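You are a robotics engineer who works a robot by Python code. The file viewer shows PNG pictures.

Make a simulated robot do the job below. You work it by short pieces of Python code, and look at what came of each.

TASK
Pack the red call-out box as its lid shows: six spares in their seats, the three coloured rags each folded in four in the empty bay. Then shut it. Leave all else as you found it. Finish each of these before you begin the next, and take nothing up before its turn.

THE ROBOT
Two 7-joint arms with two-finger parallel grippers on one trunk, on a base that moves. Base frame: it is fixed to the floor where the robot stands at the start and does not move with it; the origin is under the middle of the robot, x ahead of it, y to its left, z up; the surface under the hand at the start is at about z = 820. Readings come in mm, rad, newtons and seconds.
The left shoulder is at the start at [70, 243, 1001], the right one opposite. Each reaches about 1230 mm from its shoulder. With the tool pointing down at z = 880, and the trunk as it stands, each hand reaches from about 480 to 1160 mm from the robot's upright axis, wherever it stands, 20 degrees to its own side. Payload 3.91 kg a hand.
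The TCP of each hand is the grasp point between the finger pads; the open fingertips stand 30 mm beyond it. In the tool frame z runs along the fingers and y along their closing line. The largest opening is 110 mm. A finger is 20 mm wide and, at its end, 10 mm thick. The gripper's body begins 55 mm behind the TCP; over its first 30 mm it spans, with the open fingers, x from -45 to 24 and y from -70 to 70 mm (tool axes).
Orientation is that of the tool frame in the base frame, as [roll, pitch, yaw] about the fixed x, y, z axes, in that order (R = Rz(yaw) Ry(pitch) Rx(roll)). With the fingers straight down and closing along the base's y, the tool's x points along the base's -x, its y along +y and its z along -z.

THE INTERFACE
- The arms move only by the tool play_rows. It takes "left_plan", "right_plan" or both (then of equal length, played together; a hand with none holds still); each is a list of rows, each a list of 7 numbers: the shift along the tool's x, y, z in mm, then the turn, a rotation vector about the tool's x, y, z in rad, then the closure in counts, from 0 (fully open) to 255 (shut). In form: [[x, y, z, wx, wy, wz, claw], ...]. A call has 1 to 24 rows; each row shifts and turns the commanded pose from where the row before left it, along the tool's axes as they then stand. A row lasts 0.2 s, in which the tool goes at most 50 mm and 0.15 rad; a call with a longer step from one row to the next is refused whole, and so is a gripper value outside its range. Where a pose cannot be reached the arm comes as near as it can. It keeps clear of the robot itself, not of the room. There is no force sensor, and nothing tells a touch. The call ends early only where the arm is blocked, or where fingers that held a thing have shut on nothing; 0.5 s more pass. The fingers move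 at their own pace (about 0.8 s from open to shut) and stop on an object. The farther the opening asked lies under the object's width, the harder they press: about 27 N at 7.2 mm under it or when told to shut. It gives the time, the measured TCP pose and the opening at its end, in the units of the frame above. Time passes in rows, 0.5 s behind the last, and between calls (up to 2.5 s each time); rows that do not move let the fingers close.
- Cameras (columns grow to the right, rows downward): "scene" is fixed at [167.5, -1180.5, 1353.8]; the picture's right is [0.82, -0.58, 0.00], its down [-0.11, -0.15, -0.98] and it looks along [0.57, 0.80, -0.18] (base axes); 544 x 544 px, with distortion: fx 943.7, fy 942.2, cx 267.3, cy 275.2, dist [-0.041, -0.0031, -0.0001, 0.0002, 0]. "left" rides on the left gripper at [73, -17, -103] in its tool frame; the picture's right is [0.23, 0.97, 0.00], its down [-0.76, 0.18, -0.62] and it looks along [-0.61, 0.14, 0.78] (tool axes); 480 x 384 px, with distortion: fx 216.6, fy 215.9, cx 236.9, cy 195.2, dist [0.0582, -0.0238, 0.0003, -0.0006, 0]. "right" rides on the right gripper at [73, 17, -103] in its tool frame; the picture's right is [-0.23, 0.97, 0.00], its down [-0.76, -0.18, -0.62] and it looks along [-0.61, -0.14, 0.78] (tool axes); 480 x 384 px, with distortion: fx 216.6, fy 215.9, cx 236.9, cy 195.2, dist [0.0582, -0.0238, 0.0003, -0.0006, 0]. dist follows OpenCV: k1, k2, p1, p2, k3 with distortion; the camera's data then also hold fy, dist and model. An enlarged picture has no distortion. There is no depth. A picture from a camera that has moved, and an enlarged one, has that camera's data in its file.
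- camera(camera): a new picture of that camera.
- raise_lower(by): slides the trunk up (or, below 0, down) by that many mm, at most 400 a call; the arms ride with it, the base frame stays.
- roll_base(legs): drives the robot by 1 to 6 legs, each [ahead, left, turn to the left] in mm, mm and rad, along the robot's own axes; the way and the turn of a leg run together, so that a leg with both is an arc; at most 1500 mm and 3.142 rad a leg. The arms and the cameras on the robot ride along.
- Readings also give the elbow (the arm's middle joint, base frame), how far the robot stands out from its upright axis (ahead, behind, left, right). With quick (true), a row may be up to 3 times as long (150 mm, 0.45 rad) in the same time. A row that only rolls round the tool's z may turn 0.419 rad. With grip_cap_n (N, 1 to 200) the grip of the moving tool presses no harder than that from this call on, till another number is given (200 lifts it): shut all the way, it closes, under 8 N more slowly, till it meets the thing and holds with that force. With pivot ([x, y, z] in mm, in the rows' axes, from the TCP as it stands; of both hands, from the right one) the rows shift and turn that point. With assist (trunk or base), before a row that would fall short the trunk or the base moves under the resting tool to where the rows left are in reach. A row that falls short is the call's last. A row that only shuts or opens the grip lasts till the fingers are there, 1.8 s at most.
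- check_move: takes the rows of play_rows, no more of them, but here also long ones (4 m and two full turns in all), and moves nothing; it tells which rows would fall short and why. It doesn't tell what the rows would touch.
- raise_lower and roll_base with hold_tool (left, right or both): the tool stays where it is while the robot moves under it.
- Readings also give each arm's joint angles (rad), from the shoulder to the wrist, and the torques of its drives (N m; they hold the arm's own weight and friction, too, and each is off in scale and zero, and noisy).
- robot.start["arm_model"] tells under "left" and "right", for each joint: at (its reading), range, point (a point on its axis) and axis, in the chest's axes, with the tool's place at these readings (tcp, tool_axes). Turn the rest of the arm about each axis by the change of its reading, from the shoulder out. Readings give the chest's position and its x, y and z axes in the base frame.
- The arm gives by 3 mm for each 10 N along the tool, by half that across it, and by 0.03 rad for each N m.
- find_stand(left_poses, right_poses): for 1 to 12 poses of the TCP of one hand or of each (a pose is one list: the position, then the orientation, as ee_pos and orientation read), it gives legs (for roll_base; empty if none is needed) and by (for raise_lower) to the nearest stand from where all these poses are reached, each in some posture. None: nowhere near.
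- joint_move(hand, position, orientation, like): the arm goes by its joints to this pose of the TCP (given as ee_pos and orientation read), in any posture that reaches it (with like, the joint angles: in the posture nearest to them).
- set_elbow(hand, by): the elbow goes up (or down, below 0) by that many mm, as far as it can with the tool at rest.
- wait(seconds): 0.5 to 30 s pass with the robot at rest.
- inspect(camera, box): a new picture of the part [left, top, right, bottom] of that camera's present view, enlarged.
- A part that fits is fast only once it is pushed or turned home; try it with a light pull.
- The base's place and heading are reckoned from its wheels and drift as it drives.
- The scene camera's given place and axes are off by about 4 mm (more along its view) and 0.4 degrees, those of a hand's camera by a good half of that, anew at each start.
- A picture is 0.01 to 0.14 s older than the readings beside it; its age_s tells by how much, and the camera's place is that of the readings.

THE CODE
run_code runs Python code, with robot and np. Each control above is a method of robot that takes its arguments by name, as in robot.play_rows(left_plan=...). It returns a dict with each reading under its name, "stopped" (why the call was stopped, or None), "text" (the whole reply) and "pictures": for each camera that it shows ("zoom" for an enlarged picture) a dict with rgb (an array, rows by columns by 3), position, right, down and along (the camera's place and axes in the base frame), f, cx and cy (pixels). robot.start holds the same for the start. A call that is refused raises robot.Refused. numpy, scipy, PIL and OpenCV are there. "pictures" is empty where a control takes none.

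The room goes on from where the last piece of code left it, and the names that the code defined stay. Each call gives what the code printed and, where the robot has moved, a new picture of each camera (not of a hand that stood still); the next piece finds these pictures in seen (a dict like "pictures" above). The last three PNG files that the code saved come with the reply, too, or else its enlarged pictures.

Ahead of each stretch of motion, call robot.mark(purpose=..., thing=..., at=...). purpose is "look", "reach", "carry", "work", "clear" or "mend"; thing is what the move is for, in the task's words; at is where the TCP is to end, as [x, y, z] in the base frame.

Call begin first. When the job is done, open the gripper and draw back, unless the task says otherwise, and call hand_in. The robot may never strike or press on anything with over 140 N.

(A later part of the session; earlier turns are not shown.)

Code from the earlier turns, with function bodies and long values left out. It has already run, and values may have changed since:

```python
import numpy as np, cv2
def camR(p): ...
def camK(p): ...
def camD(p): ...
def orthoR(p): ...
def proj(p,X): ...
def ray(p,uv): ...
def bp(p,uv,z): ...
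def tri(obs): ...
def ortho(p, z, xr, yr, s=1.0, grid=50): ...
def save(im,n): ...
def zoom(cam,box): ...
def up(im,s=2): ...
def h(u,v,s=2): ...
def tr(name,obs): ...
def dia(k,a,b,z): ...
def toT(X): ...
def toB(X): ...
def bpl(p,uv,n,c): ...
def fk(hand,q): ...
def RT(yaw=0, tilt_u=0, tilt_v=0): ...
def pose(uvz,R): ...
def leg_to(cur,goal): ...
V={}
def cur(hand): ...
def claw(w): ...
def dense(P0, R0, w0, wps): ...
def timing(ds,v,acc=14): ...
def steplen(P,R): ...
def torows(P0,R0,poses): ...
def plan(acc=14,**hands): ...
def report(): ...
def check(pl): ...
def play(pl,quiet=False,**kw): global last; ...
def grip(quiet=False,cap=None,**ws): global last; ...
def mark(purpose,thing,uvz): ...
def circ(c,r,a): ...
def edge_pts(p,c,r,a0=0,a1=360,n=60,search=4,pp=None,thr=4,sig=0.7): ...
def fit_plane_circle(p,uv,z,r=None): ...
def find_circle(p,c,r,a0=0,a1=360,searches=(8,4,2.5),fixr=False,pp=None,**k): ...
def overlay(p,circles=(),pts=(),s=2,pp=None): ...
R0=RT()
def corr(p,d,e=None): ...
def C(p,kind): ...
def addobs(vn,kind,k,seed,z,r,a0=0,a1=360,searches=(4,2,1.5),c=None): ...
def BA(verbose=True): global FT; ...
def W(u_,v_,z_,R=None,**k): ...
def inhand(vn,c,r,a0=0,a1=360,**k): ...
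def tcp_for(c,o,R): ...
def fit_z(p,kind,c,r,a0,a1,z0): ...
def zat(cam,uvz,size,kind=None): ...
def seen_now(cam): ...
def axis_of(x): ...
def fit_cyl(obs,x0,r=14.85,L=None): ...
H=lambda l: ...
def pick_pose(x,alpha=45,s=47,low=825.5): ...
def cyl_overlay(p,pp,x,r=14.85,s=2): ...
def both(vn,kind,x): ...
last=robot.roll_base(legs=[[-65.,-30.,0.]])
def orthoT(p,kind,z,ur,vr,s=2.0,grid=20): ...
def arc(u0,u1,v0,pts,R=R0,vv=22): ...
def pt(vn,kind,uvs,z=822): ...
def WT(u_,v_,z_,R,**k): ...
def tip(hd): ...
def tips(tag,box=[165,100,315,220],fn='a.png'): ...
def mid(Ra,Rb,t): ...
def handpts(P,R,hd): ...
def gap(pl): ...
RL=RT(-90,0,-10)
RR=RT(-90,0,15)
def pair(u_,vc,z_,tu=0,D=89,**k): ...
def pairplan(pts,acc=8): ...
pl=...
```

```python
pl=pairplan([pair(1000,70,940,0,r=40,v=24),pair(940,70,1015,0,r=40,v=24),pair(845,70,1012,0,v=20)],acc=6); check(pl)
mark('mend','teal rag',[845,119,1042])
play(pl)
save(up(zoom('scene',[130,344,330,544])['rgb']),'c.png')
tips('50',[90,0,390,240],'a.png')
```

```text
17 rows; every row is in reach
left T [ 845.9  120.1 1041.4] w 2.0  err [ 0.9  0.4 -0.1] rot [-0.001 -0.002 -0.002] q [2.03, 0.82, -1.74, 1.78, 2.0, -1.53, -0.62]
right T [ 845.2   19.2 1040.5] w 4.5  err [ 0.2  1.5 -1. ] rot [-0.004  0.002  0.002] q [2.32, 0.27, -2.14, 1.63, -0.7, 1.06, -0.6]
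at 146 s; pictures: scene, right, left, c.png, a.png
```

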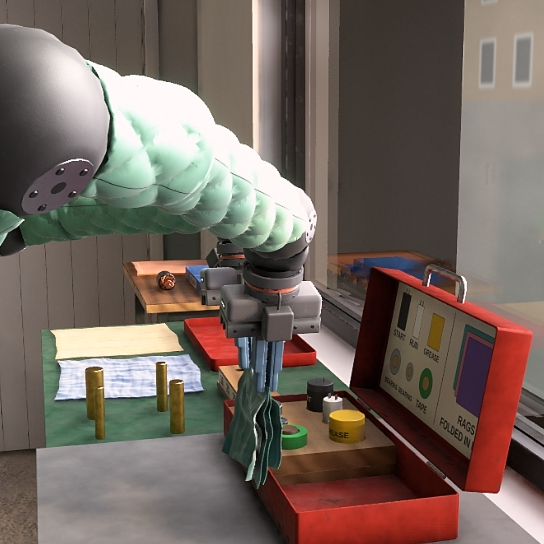

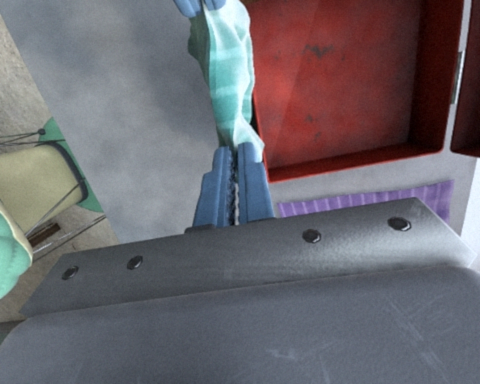

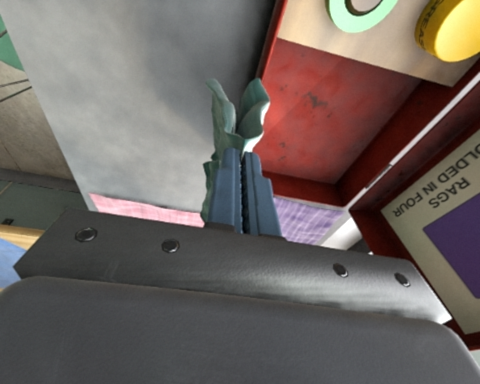

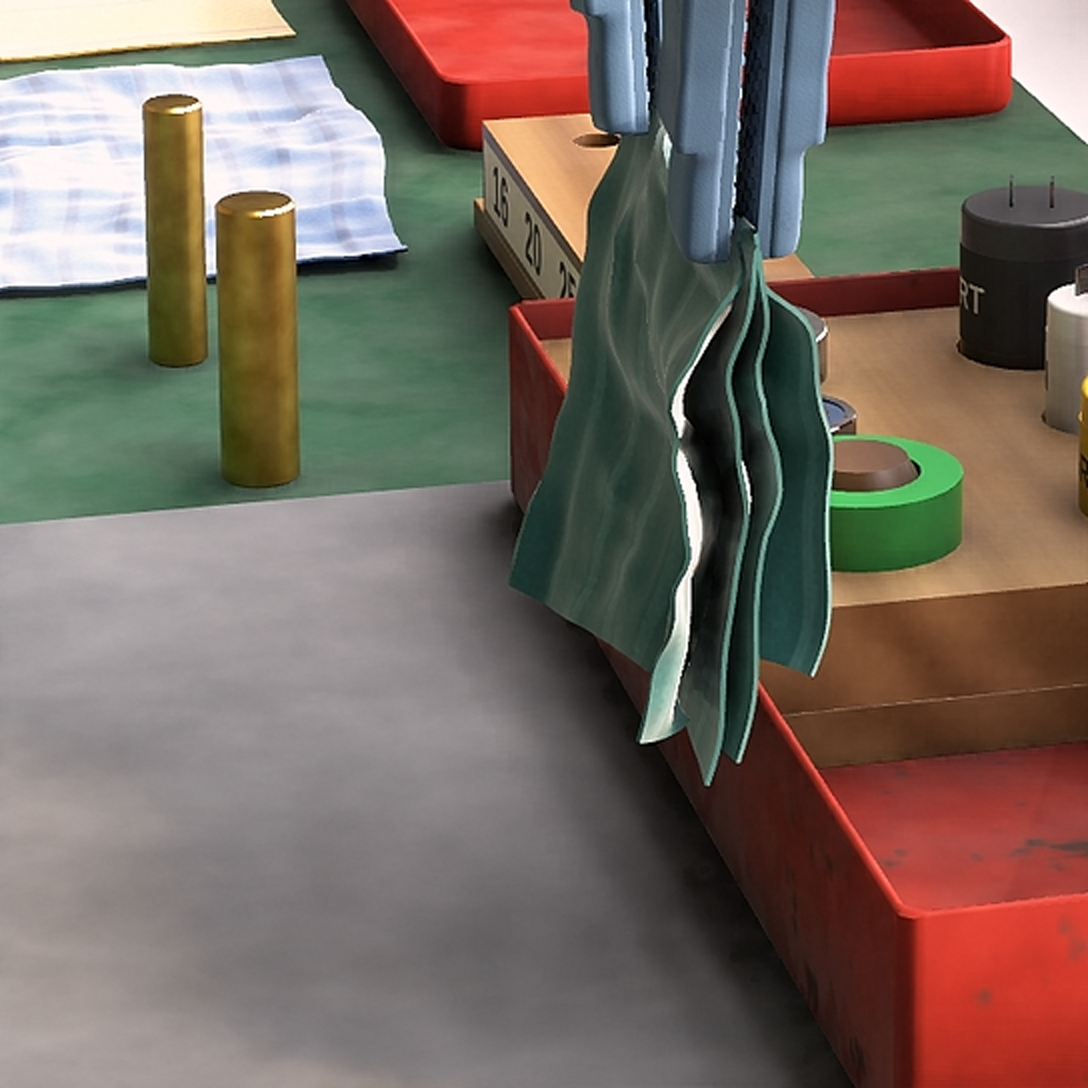

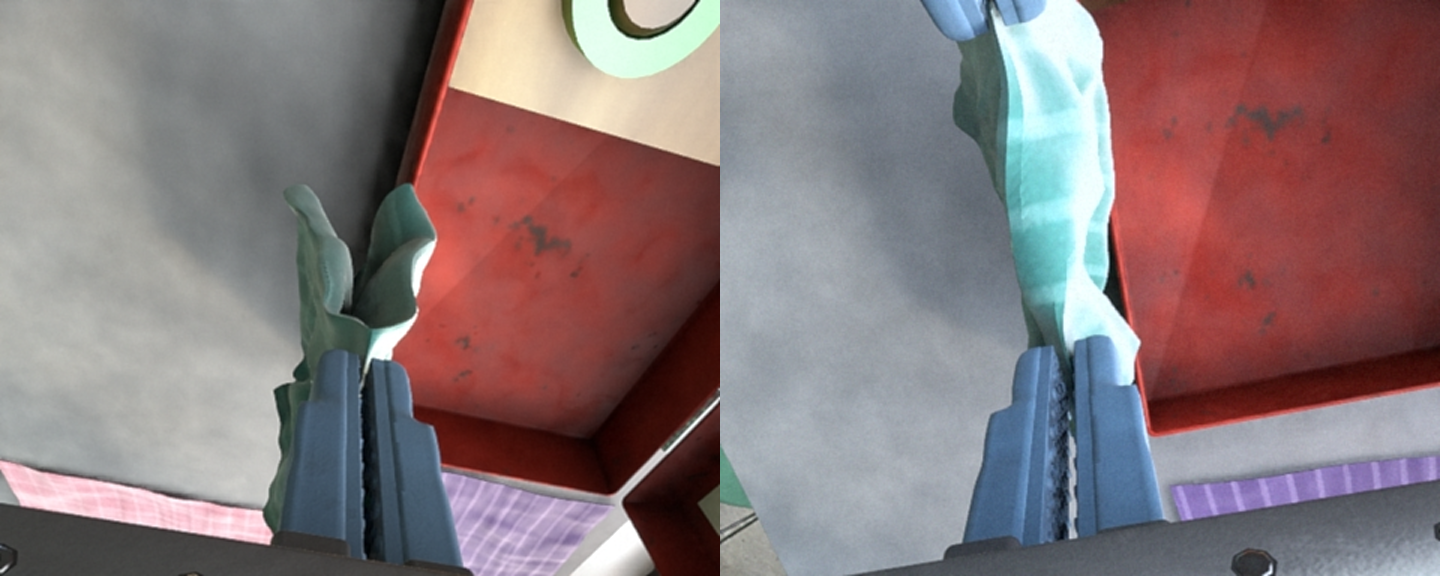

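```python
pl=pairplan([pair(832,70,962,0,r=25,v=20),pair(880,70,925,0,r=25,v=18),pair(918,70,895,0,r=18,v=16),pair(940,70,852,0,v=14)],acc=6); check(pl)
mark('carry','teal rag',[1020,119,863])
play(pl)
save(up(zoom('scene',[230,384,390,544])['rgb']),'c.png')
tips('51',[0,0,380,304],'a.png')
```

```text
15 rows; every row is in reach
left T [940.3 118.6 881.7] w 2.0  err [ 0.3 -1.2  0.2] rot [-0.001 -0.002 -0.002] q [1.84, 0.73, -1.82, 1.62, 1.88, -1.36, -0.74]
right T [939.3  18.4 879.5] w 4.5  err [-0.7  0.7 -2. ] rot [-0.004  0.002  0.002] q [2.09, 0.2, -2.22, 1.46, -0.78, 0.96, -0.7]
at 150 s; pictures: scene, right, left, c.png, a.png
```

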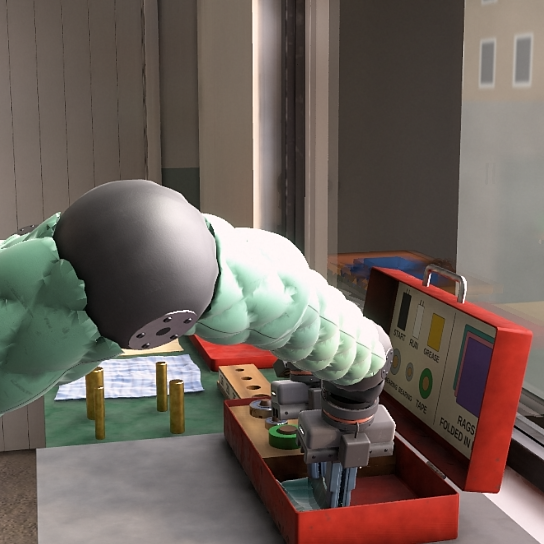

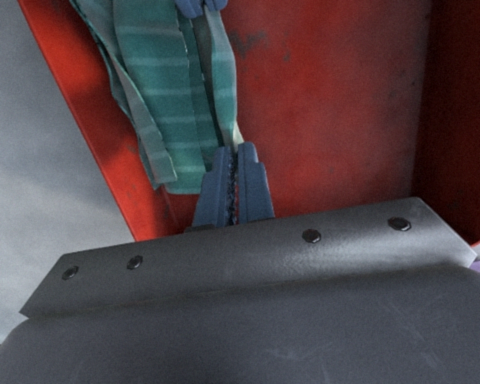

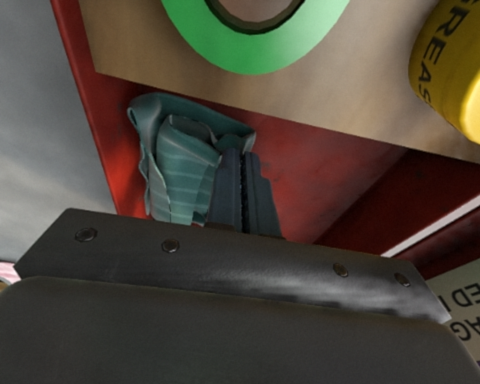

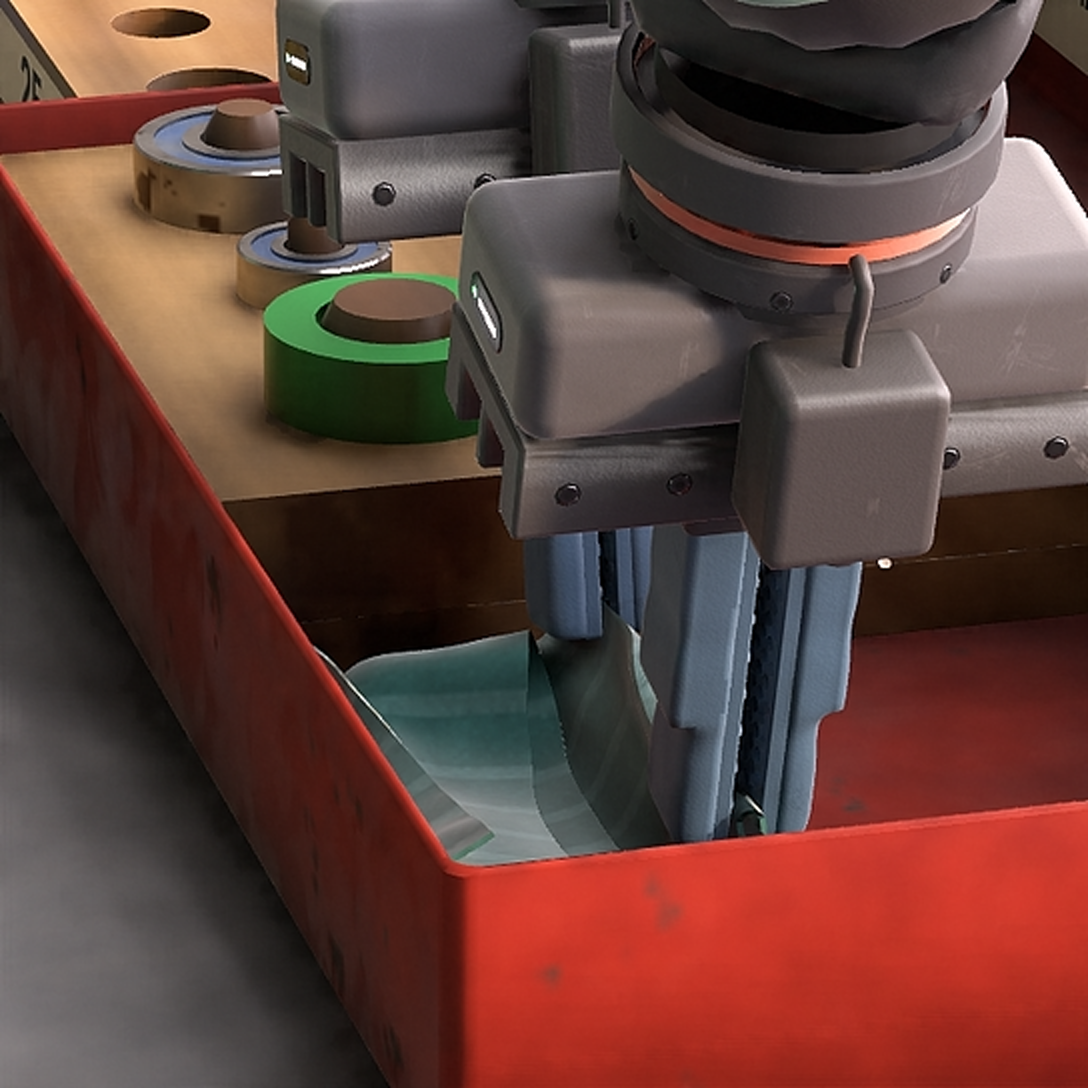

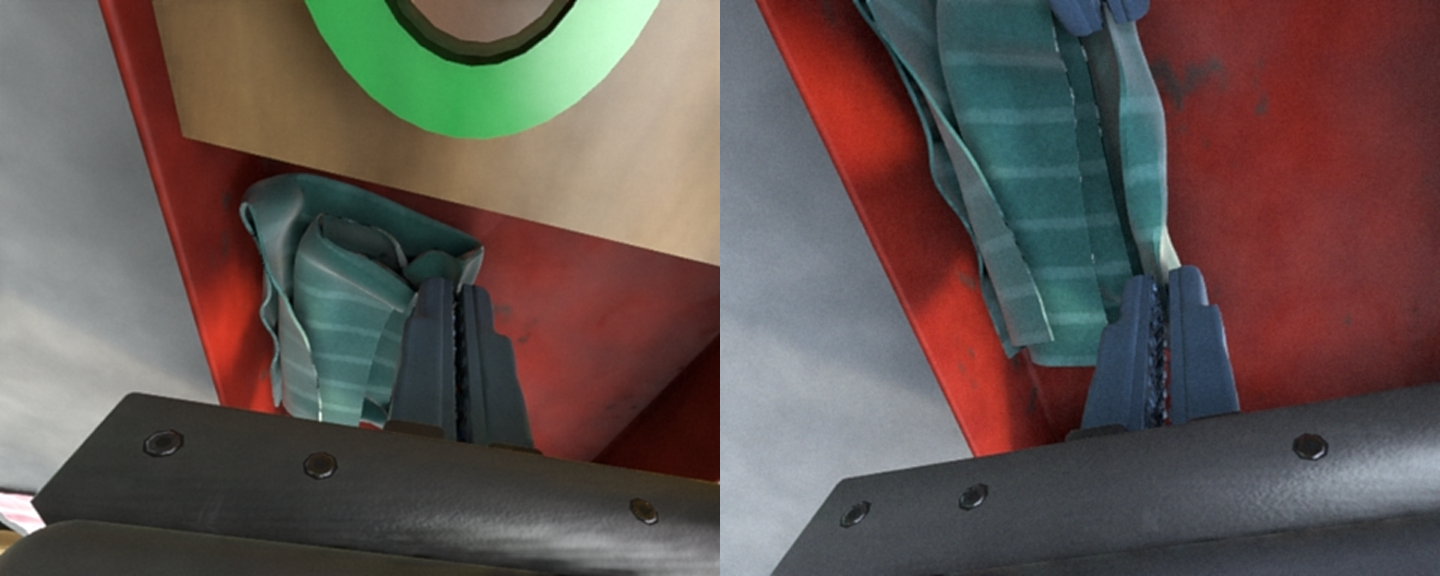

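```python
pl=pairplan([pair(928,70,928,0,v=12)],acc=5)
mark('mend','teal rag',[928,119,958])
play(pl)
save(up(zoom('scene',[230,384,390,544])['rgb']),'c.png')
tips('52',[60,0,380,256],'a.png')
```

```text
left T [928.6 119.7 957.3] w 2.0  err [ 0.6 -0.  -0.2] rot [-0.001  0.    -0.002] q [1.92, 0.74, -1.78, 1.62, 1.94, -1.44, -0.73]
right T [927.5  18.3 956.5] w 4.5  err [-0.5  0.5 -1. ] rot [-0.002  0.002  0.002] q [2.17, 0.22, -2.18, 1.47, -0.74, 1.04, -0.7]
at 152 s; pictures: scene, right, left, c.png, a.png
```

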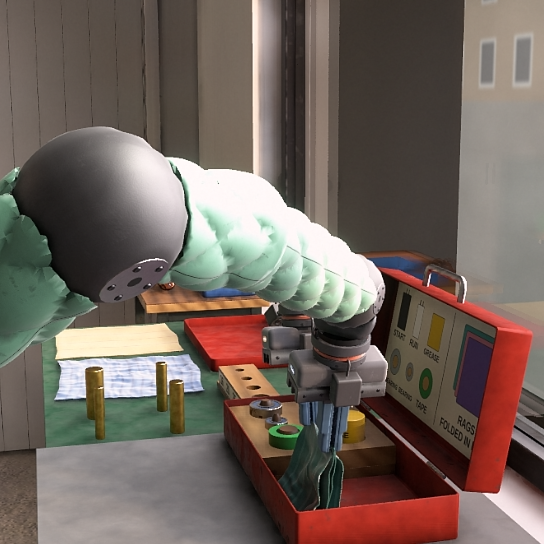

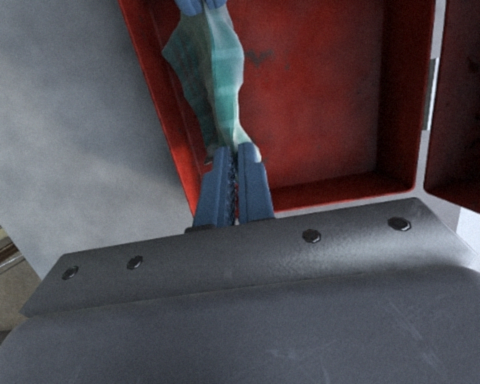

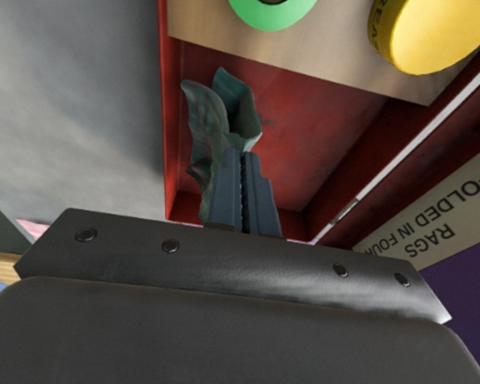

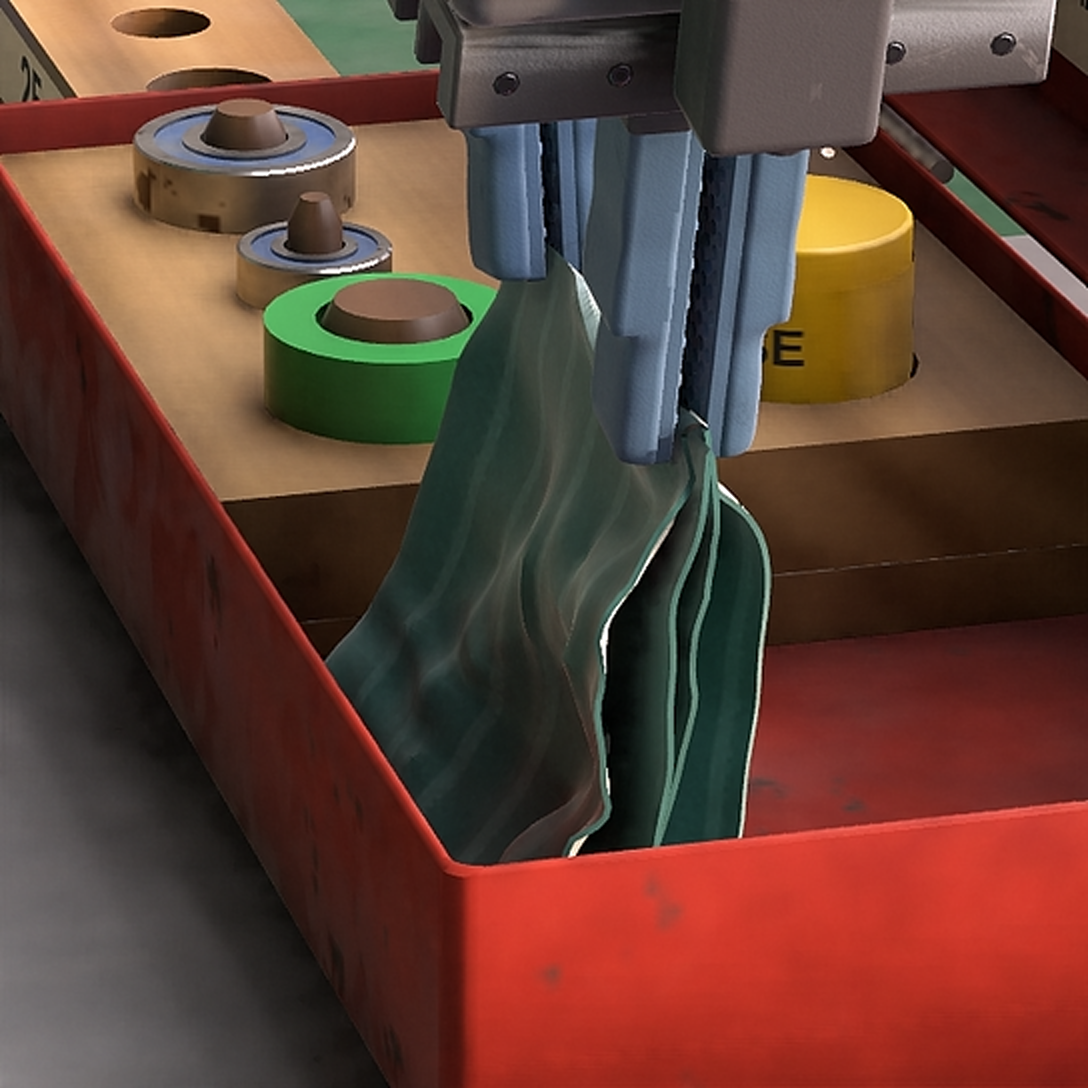

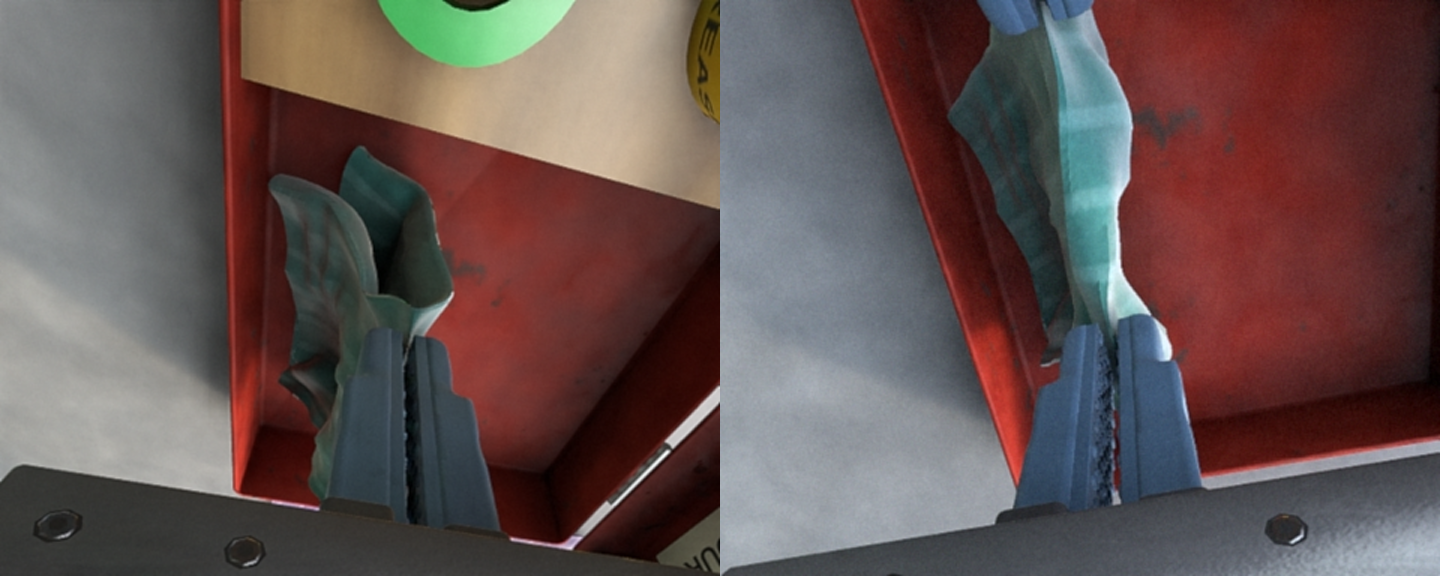

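```python
pl=pairplan([pair(972,70,902,0,r=25,v=13),pair(1010,70,862,0,r=20,v=13),pair(1031,70,835,0,v=10)],acc=5)
mark('carry','teal rag',[1031,119,865])
play(pl)
save(up(zoom('scene',[270,384,430,544])['rgb']),'c.png')
tips('53',[0,0,340,272],'a.png')
```

```text
left T [1030.4  118.6  864.4] w 2.0  err [-0.6 -1.1 -0.1] rot [-0.001 -0.002 -0.003] q [1.78, 0.61, -1.8, 1.34, 1.89, -1.38, -0.88]
right T [1030.2   18.6  863.3] w 4.5  err [-0.8  0.9 -1.2] rot [-0.002  0.002  0.002] q [1.97, 0.13, -2.2, 1.17, -0.76, 1.07, -0.84]
at 156 s; pictures: scene, right, left, c.png, a.png
```

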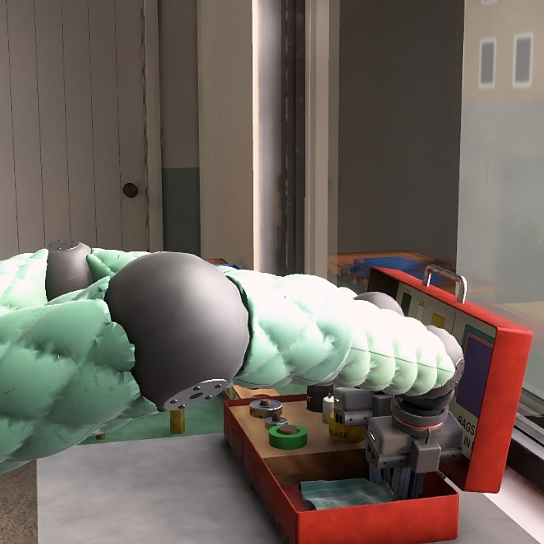

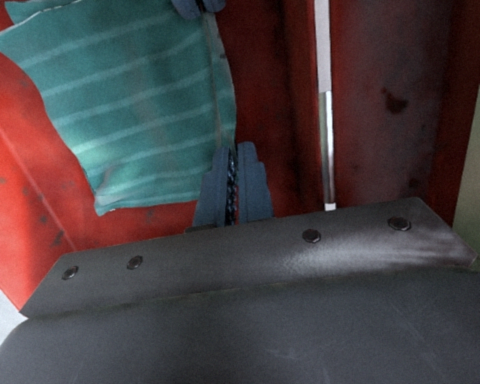

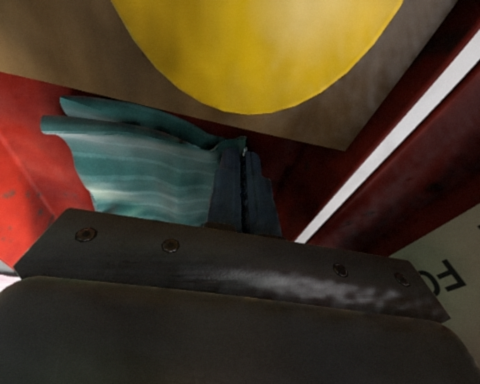

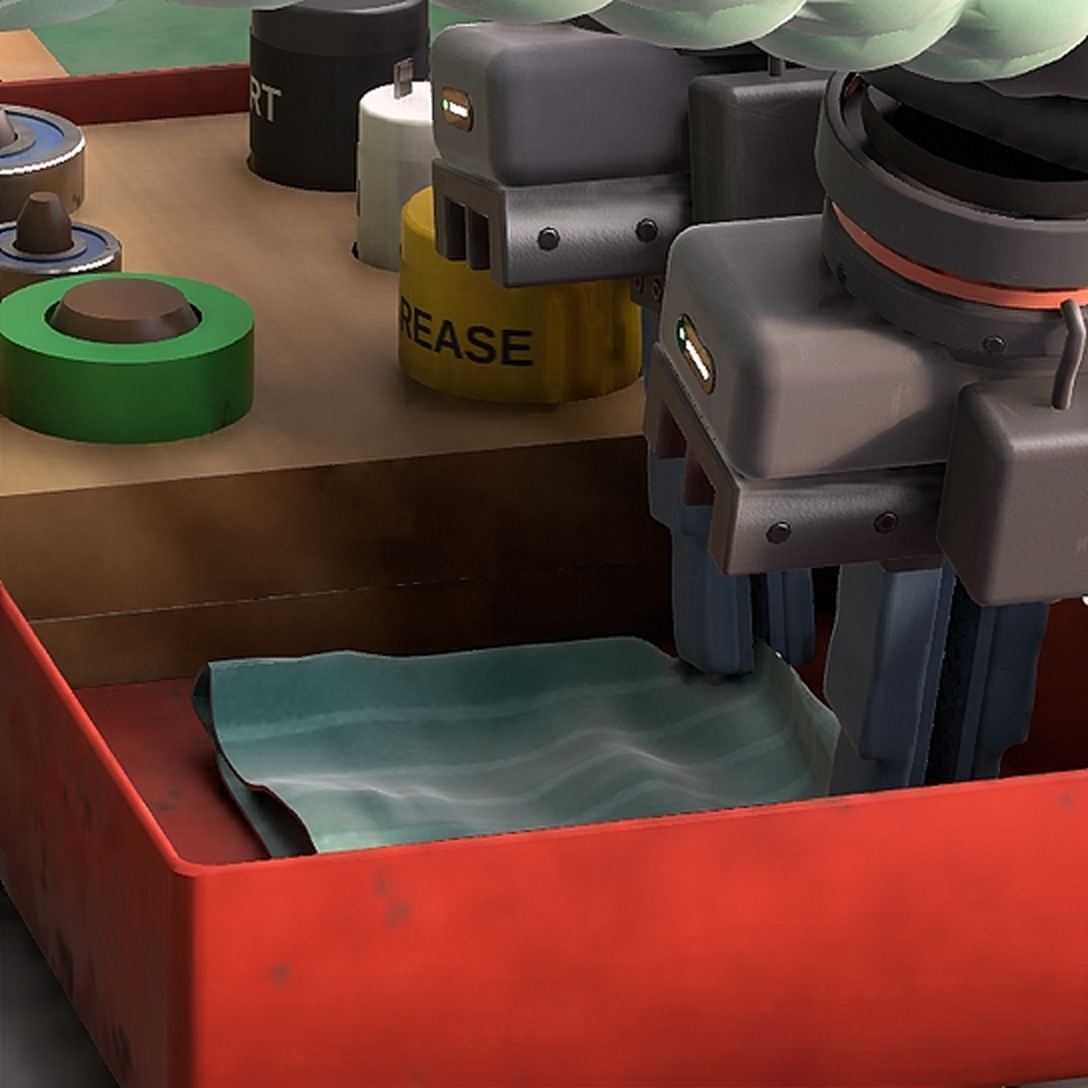

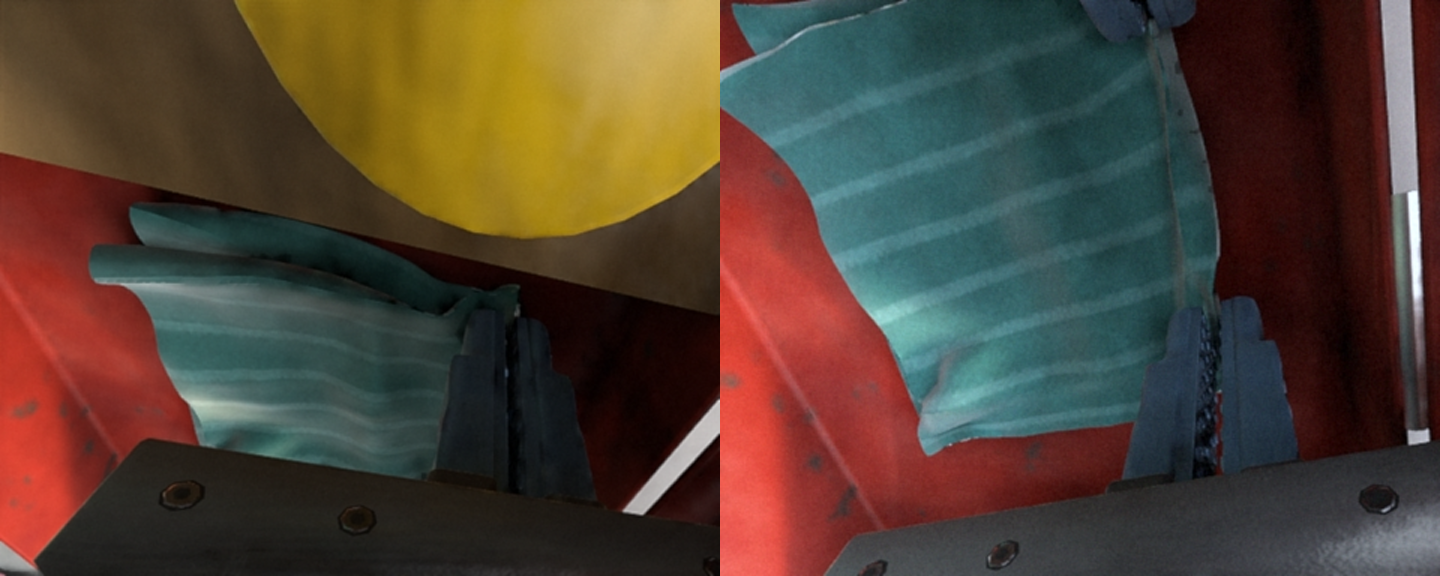

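```python
mark('clear','teal rag',[960,119,1000])
play(pairplan([pair(1038,70,836,0,w=20,v=3),pair(1042,70,842,0,v=5)],acc=4),quiet=True)
play(pairplan([pair(1040,70,890,0,r=30,v=25),pair(955,70,975,0,v=35)],acc=10))
save(up(zoom('scene',[270,404,470,544])['rgb']),'c.png')
V['L54']=seen_now('left'); V['R54']=seen_now('right')
save(np.hstack([orthoT(V['L54'],'left',828,(860,1090),(-50,170),3),orthoT(V['R54'],'right',828,(860,1090),(-50,170),3)]),'a.png')
```

```text
left T [ 955.3  119.8 1004.5] w 20.0  err [ 0.3  0.1 -0. ] rot [-0.003  0.002 -0.002] q [1.95, 0.69, -1.77, 1.51, 1.97, -1.5, -0.77]
right T [ 954.4   18.1 1003.7] w 20.0  err [-0.6  0.4 -0.8] rot [0.005 0.003 0.003] q [2.17, 0.21, -2.15, 1.36, -0.71, 1.13, -0.74]
at 160 s; pictures: scene, right, left, c.png, a.png
```

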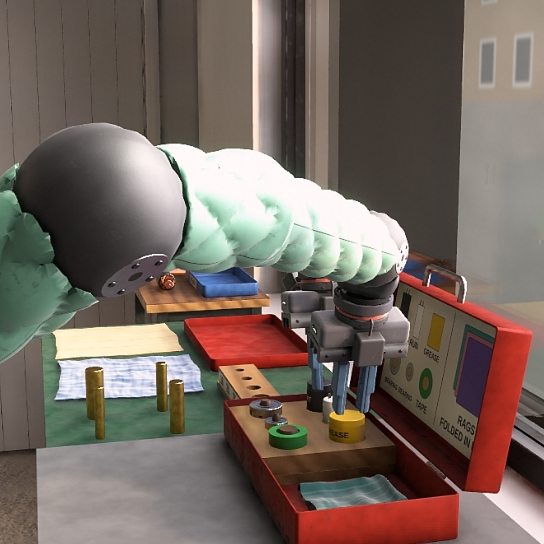

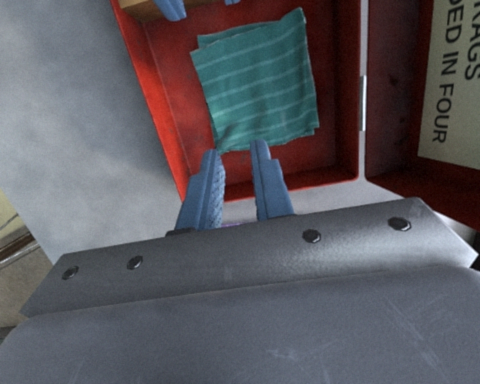

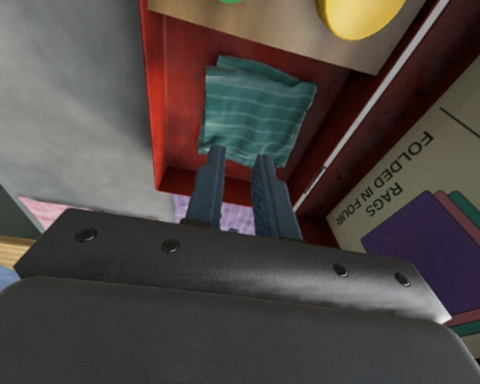

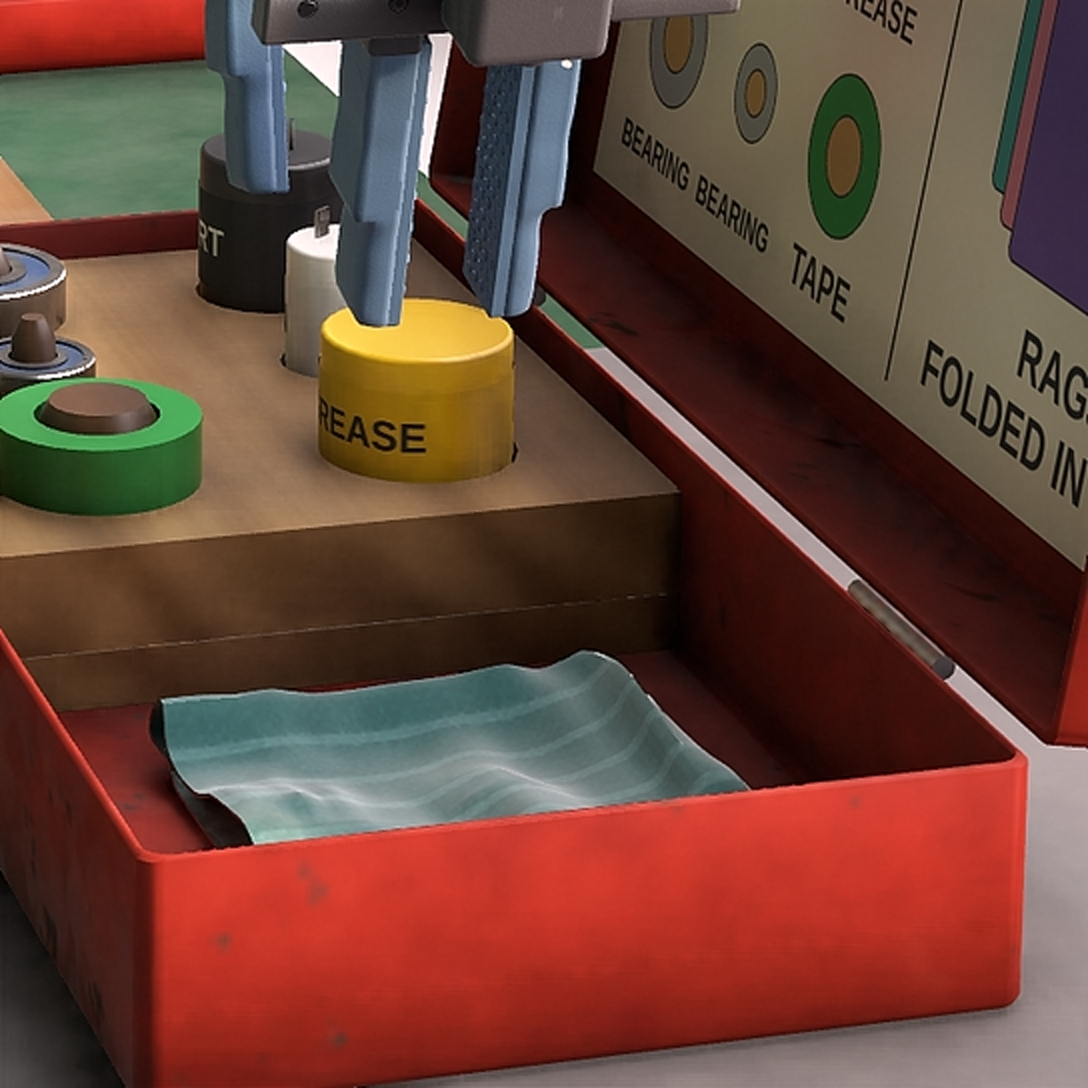

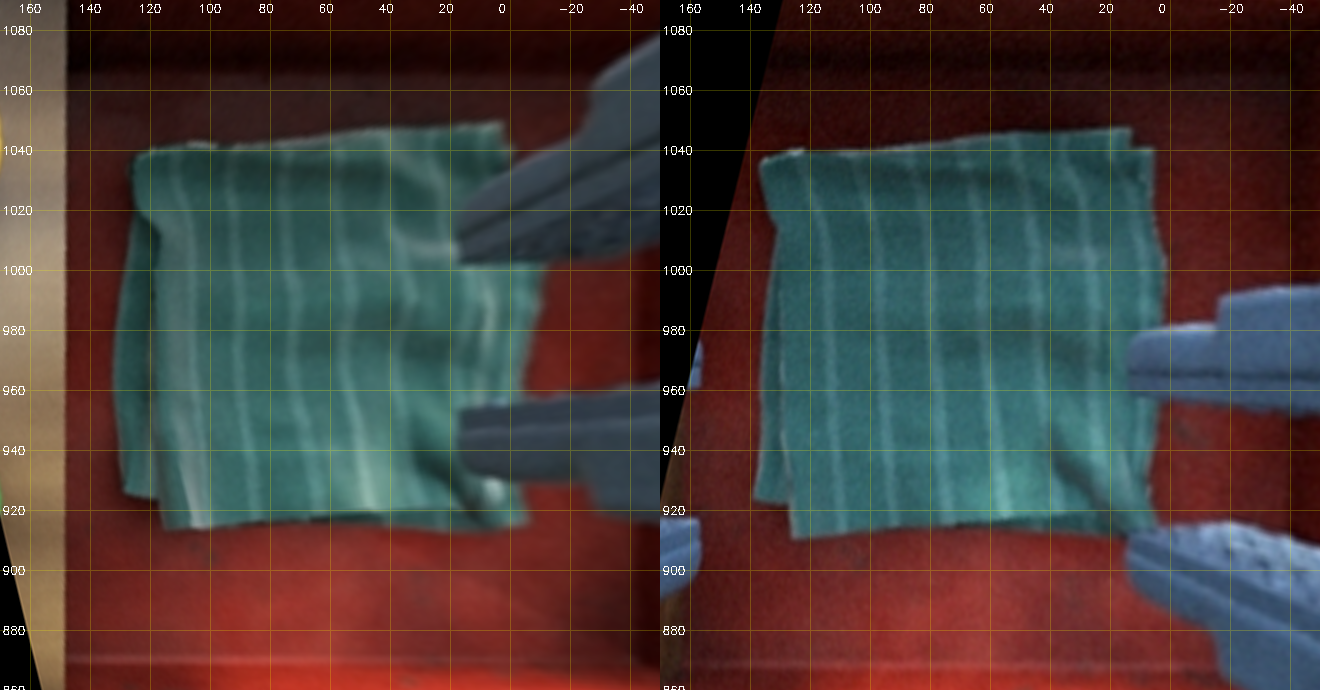

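```python
pl=plan(left=[WT(900,20,985,mid(RL,R0,.2),w=30,r=80),WT(837,-335,900,R0,r=45),WT(837,-344.5,845,R0,r=8),WT(837,-344.5,818.3,R0,v=10)],
        right=[WT(840,-120,985,mid(RR,R0,.2),w=30,r=80),WT(602,-340,900,R0,r=45),WT(599,-336,845,R0,r=8),WT(599,-336,818.3,R0,v=10)]); check(pl); print(gap(pl))
mark('reach','pink rag',[837,-344.5,851])
play(pl); print(toT(last['left_elbow']).round(0),toT(last['right_elbow']).round(0))
V['L55']=seen_now('left'); V['R55']=seen_now('right')
save(np.vstack([orthoT(V['L55'],'left',822,(760,880),(-500,-180),3),orthoT(V['R55'],'right',822,(560,680),(-500,-180),3)]),'a.png')
```

```text
21 rows; every row is in reach
[22. 24. 29. 41. 49. 52. 44. 27.  6.  6. 27. 33. 41. 65. 74. 89. 94. 95.
 95. 95. 95.]
left T [ 835.3 -346.9  851.5] w 27.0  err [-1.7 -2.4  3.2] rot [-0.002  0.    -0.004] q [1.97, -0.05, -2.0, 1.41, 2.06, -1.23, 1.28]
right T [ 597.3 -337.2  851.6] w 30.0  err [-1.7 -1.2  3.3] rot [ 0.002 -0.003  0.   ] q [2.19, 1.09, -2.15, 2.43, -1.41, 1.36, -1.9]
[ 661.  107. 1197.] [ 395. -784. 1147.]
at 165 s; pictures: scene, right, left, a.png
```

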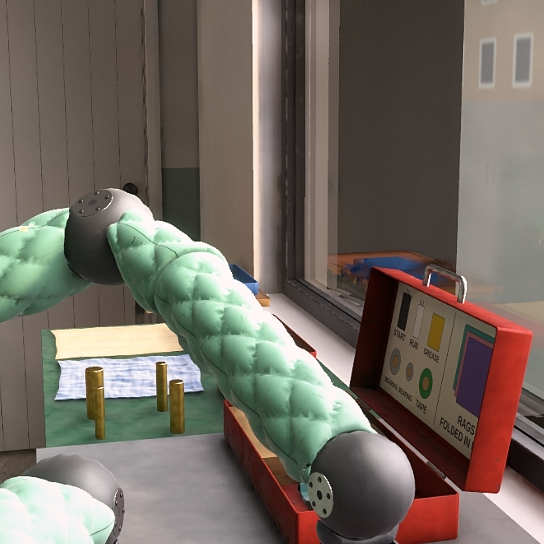

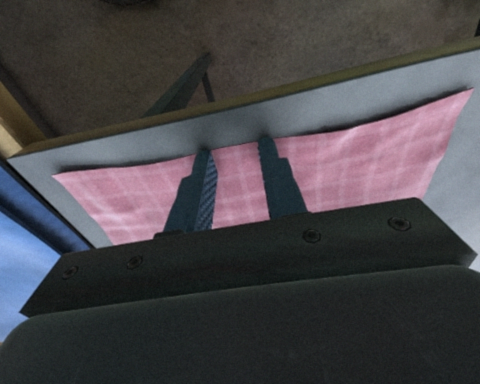

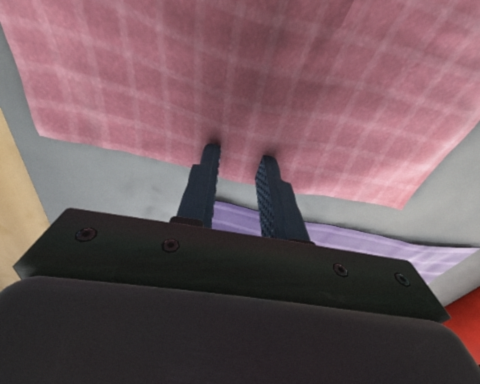

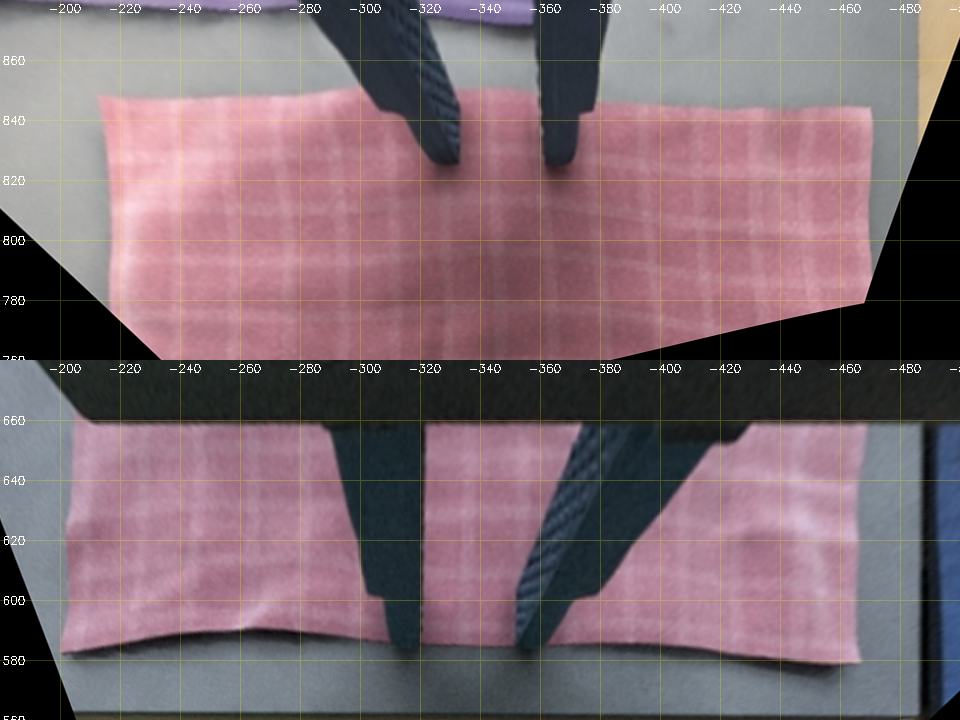

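```python
mark('work','pink rag',[837,-344.5,851])
grip(left=0,right=0)
tips('56',[140,80,330,232])
wl,wr=last['left_gripper_width'],last['right_gripper_width']
if min(wl,wr)>1.2:
    pl=plan(acc=7,left=[WT(835,-342,955,R0,r=45,v=26),WT(831,-115,962,R0,v=30)],right=[WT(599,-337,955,R0,r=45,v=26),WT(596,-115,962,R0,v=30)]); check(pl)
    mark('work','pink rag',[831,-115,992])
    play(pl)
    tips('57',[110,0,360,200],'b.png')
    save(up(zoom('scene',[20,364,340,544])['rgb']),'c.png')
```

```text
left T [ 835.6 -346.6  851.6] w 2.8  err [-1.4 -2.1  3.3] rot [-0.     0.002 -0.004] q [1.97, -0.05, -2.0, 1.41, 2.06, -1.23, 1.28]
right T [ 598.  -336.7  851.6] w 3.0  err [-1.  -0.7  3.3] rot [0.004 0.    0.002] q [2.19, 1.09, -2.14, 2.43, -1.41, 1.36, -1.9]
17 rows; every row is in reach
left T [ 830.4 -114.4  992.2] w 2.8  err [-0.6  0.6  0.2] rot [-0.     0.002 -0.004] q [2.16, 0.36, -1.97, 1.7, 2.09, -1.36, 1.17]
right T [ 595.4 -114.3  991.2] w 2.5  err [-0.6  0.7 -0.8] rot [0.002 0.002 0.002] q [2.3, 0.6, -1.9, 2.27, -1.04, 1.3, -1.65]
at 175 s; pictures: scene, right, left, a.png, b.png, c.png
```

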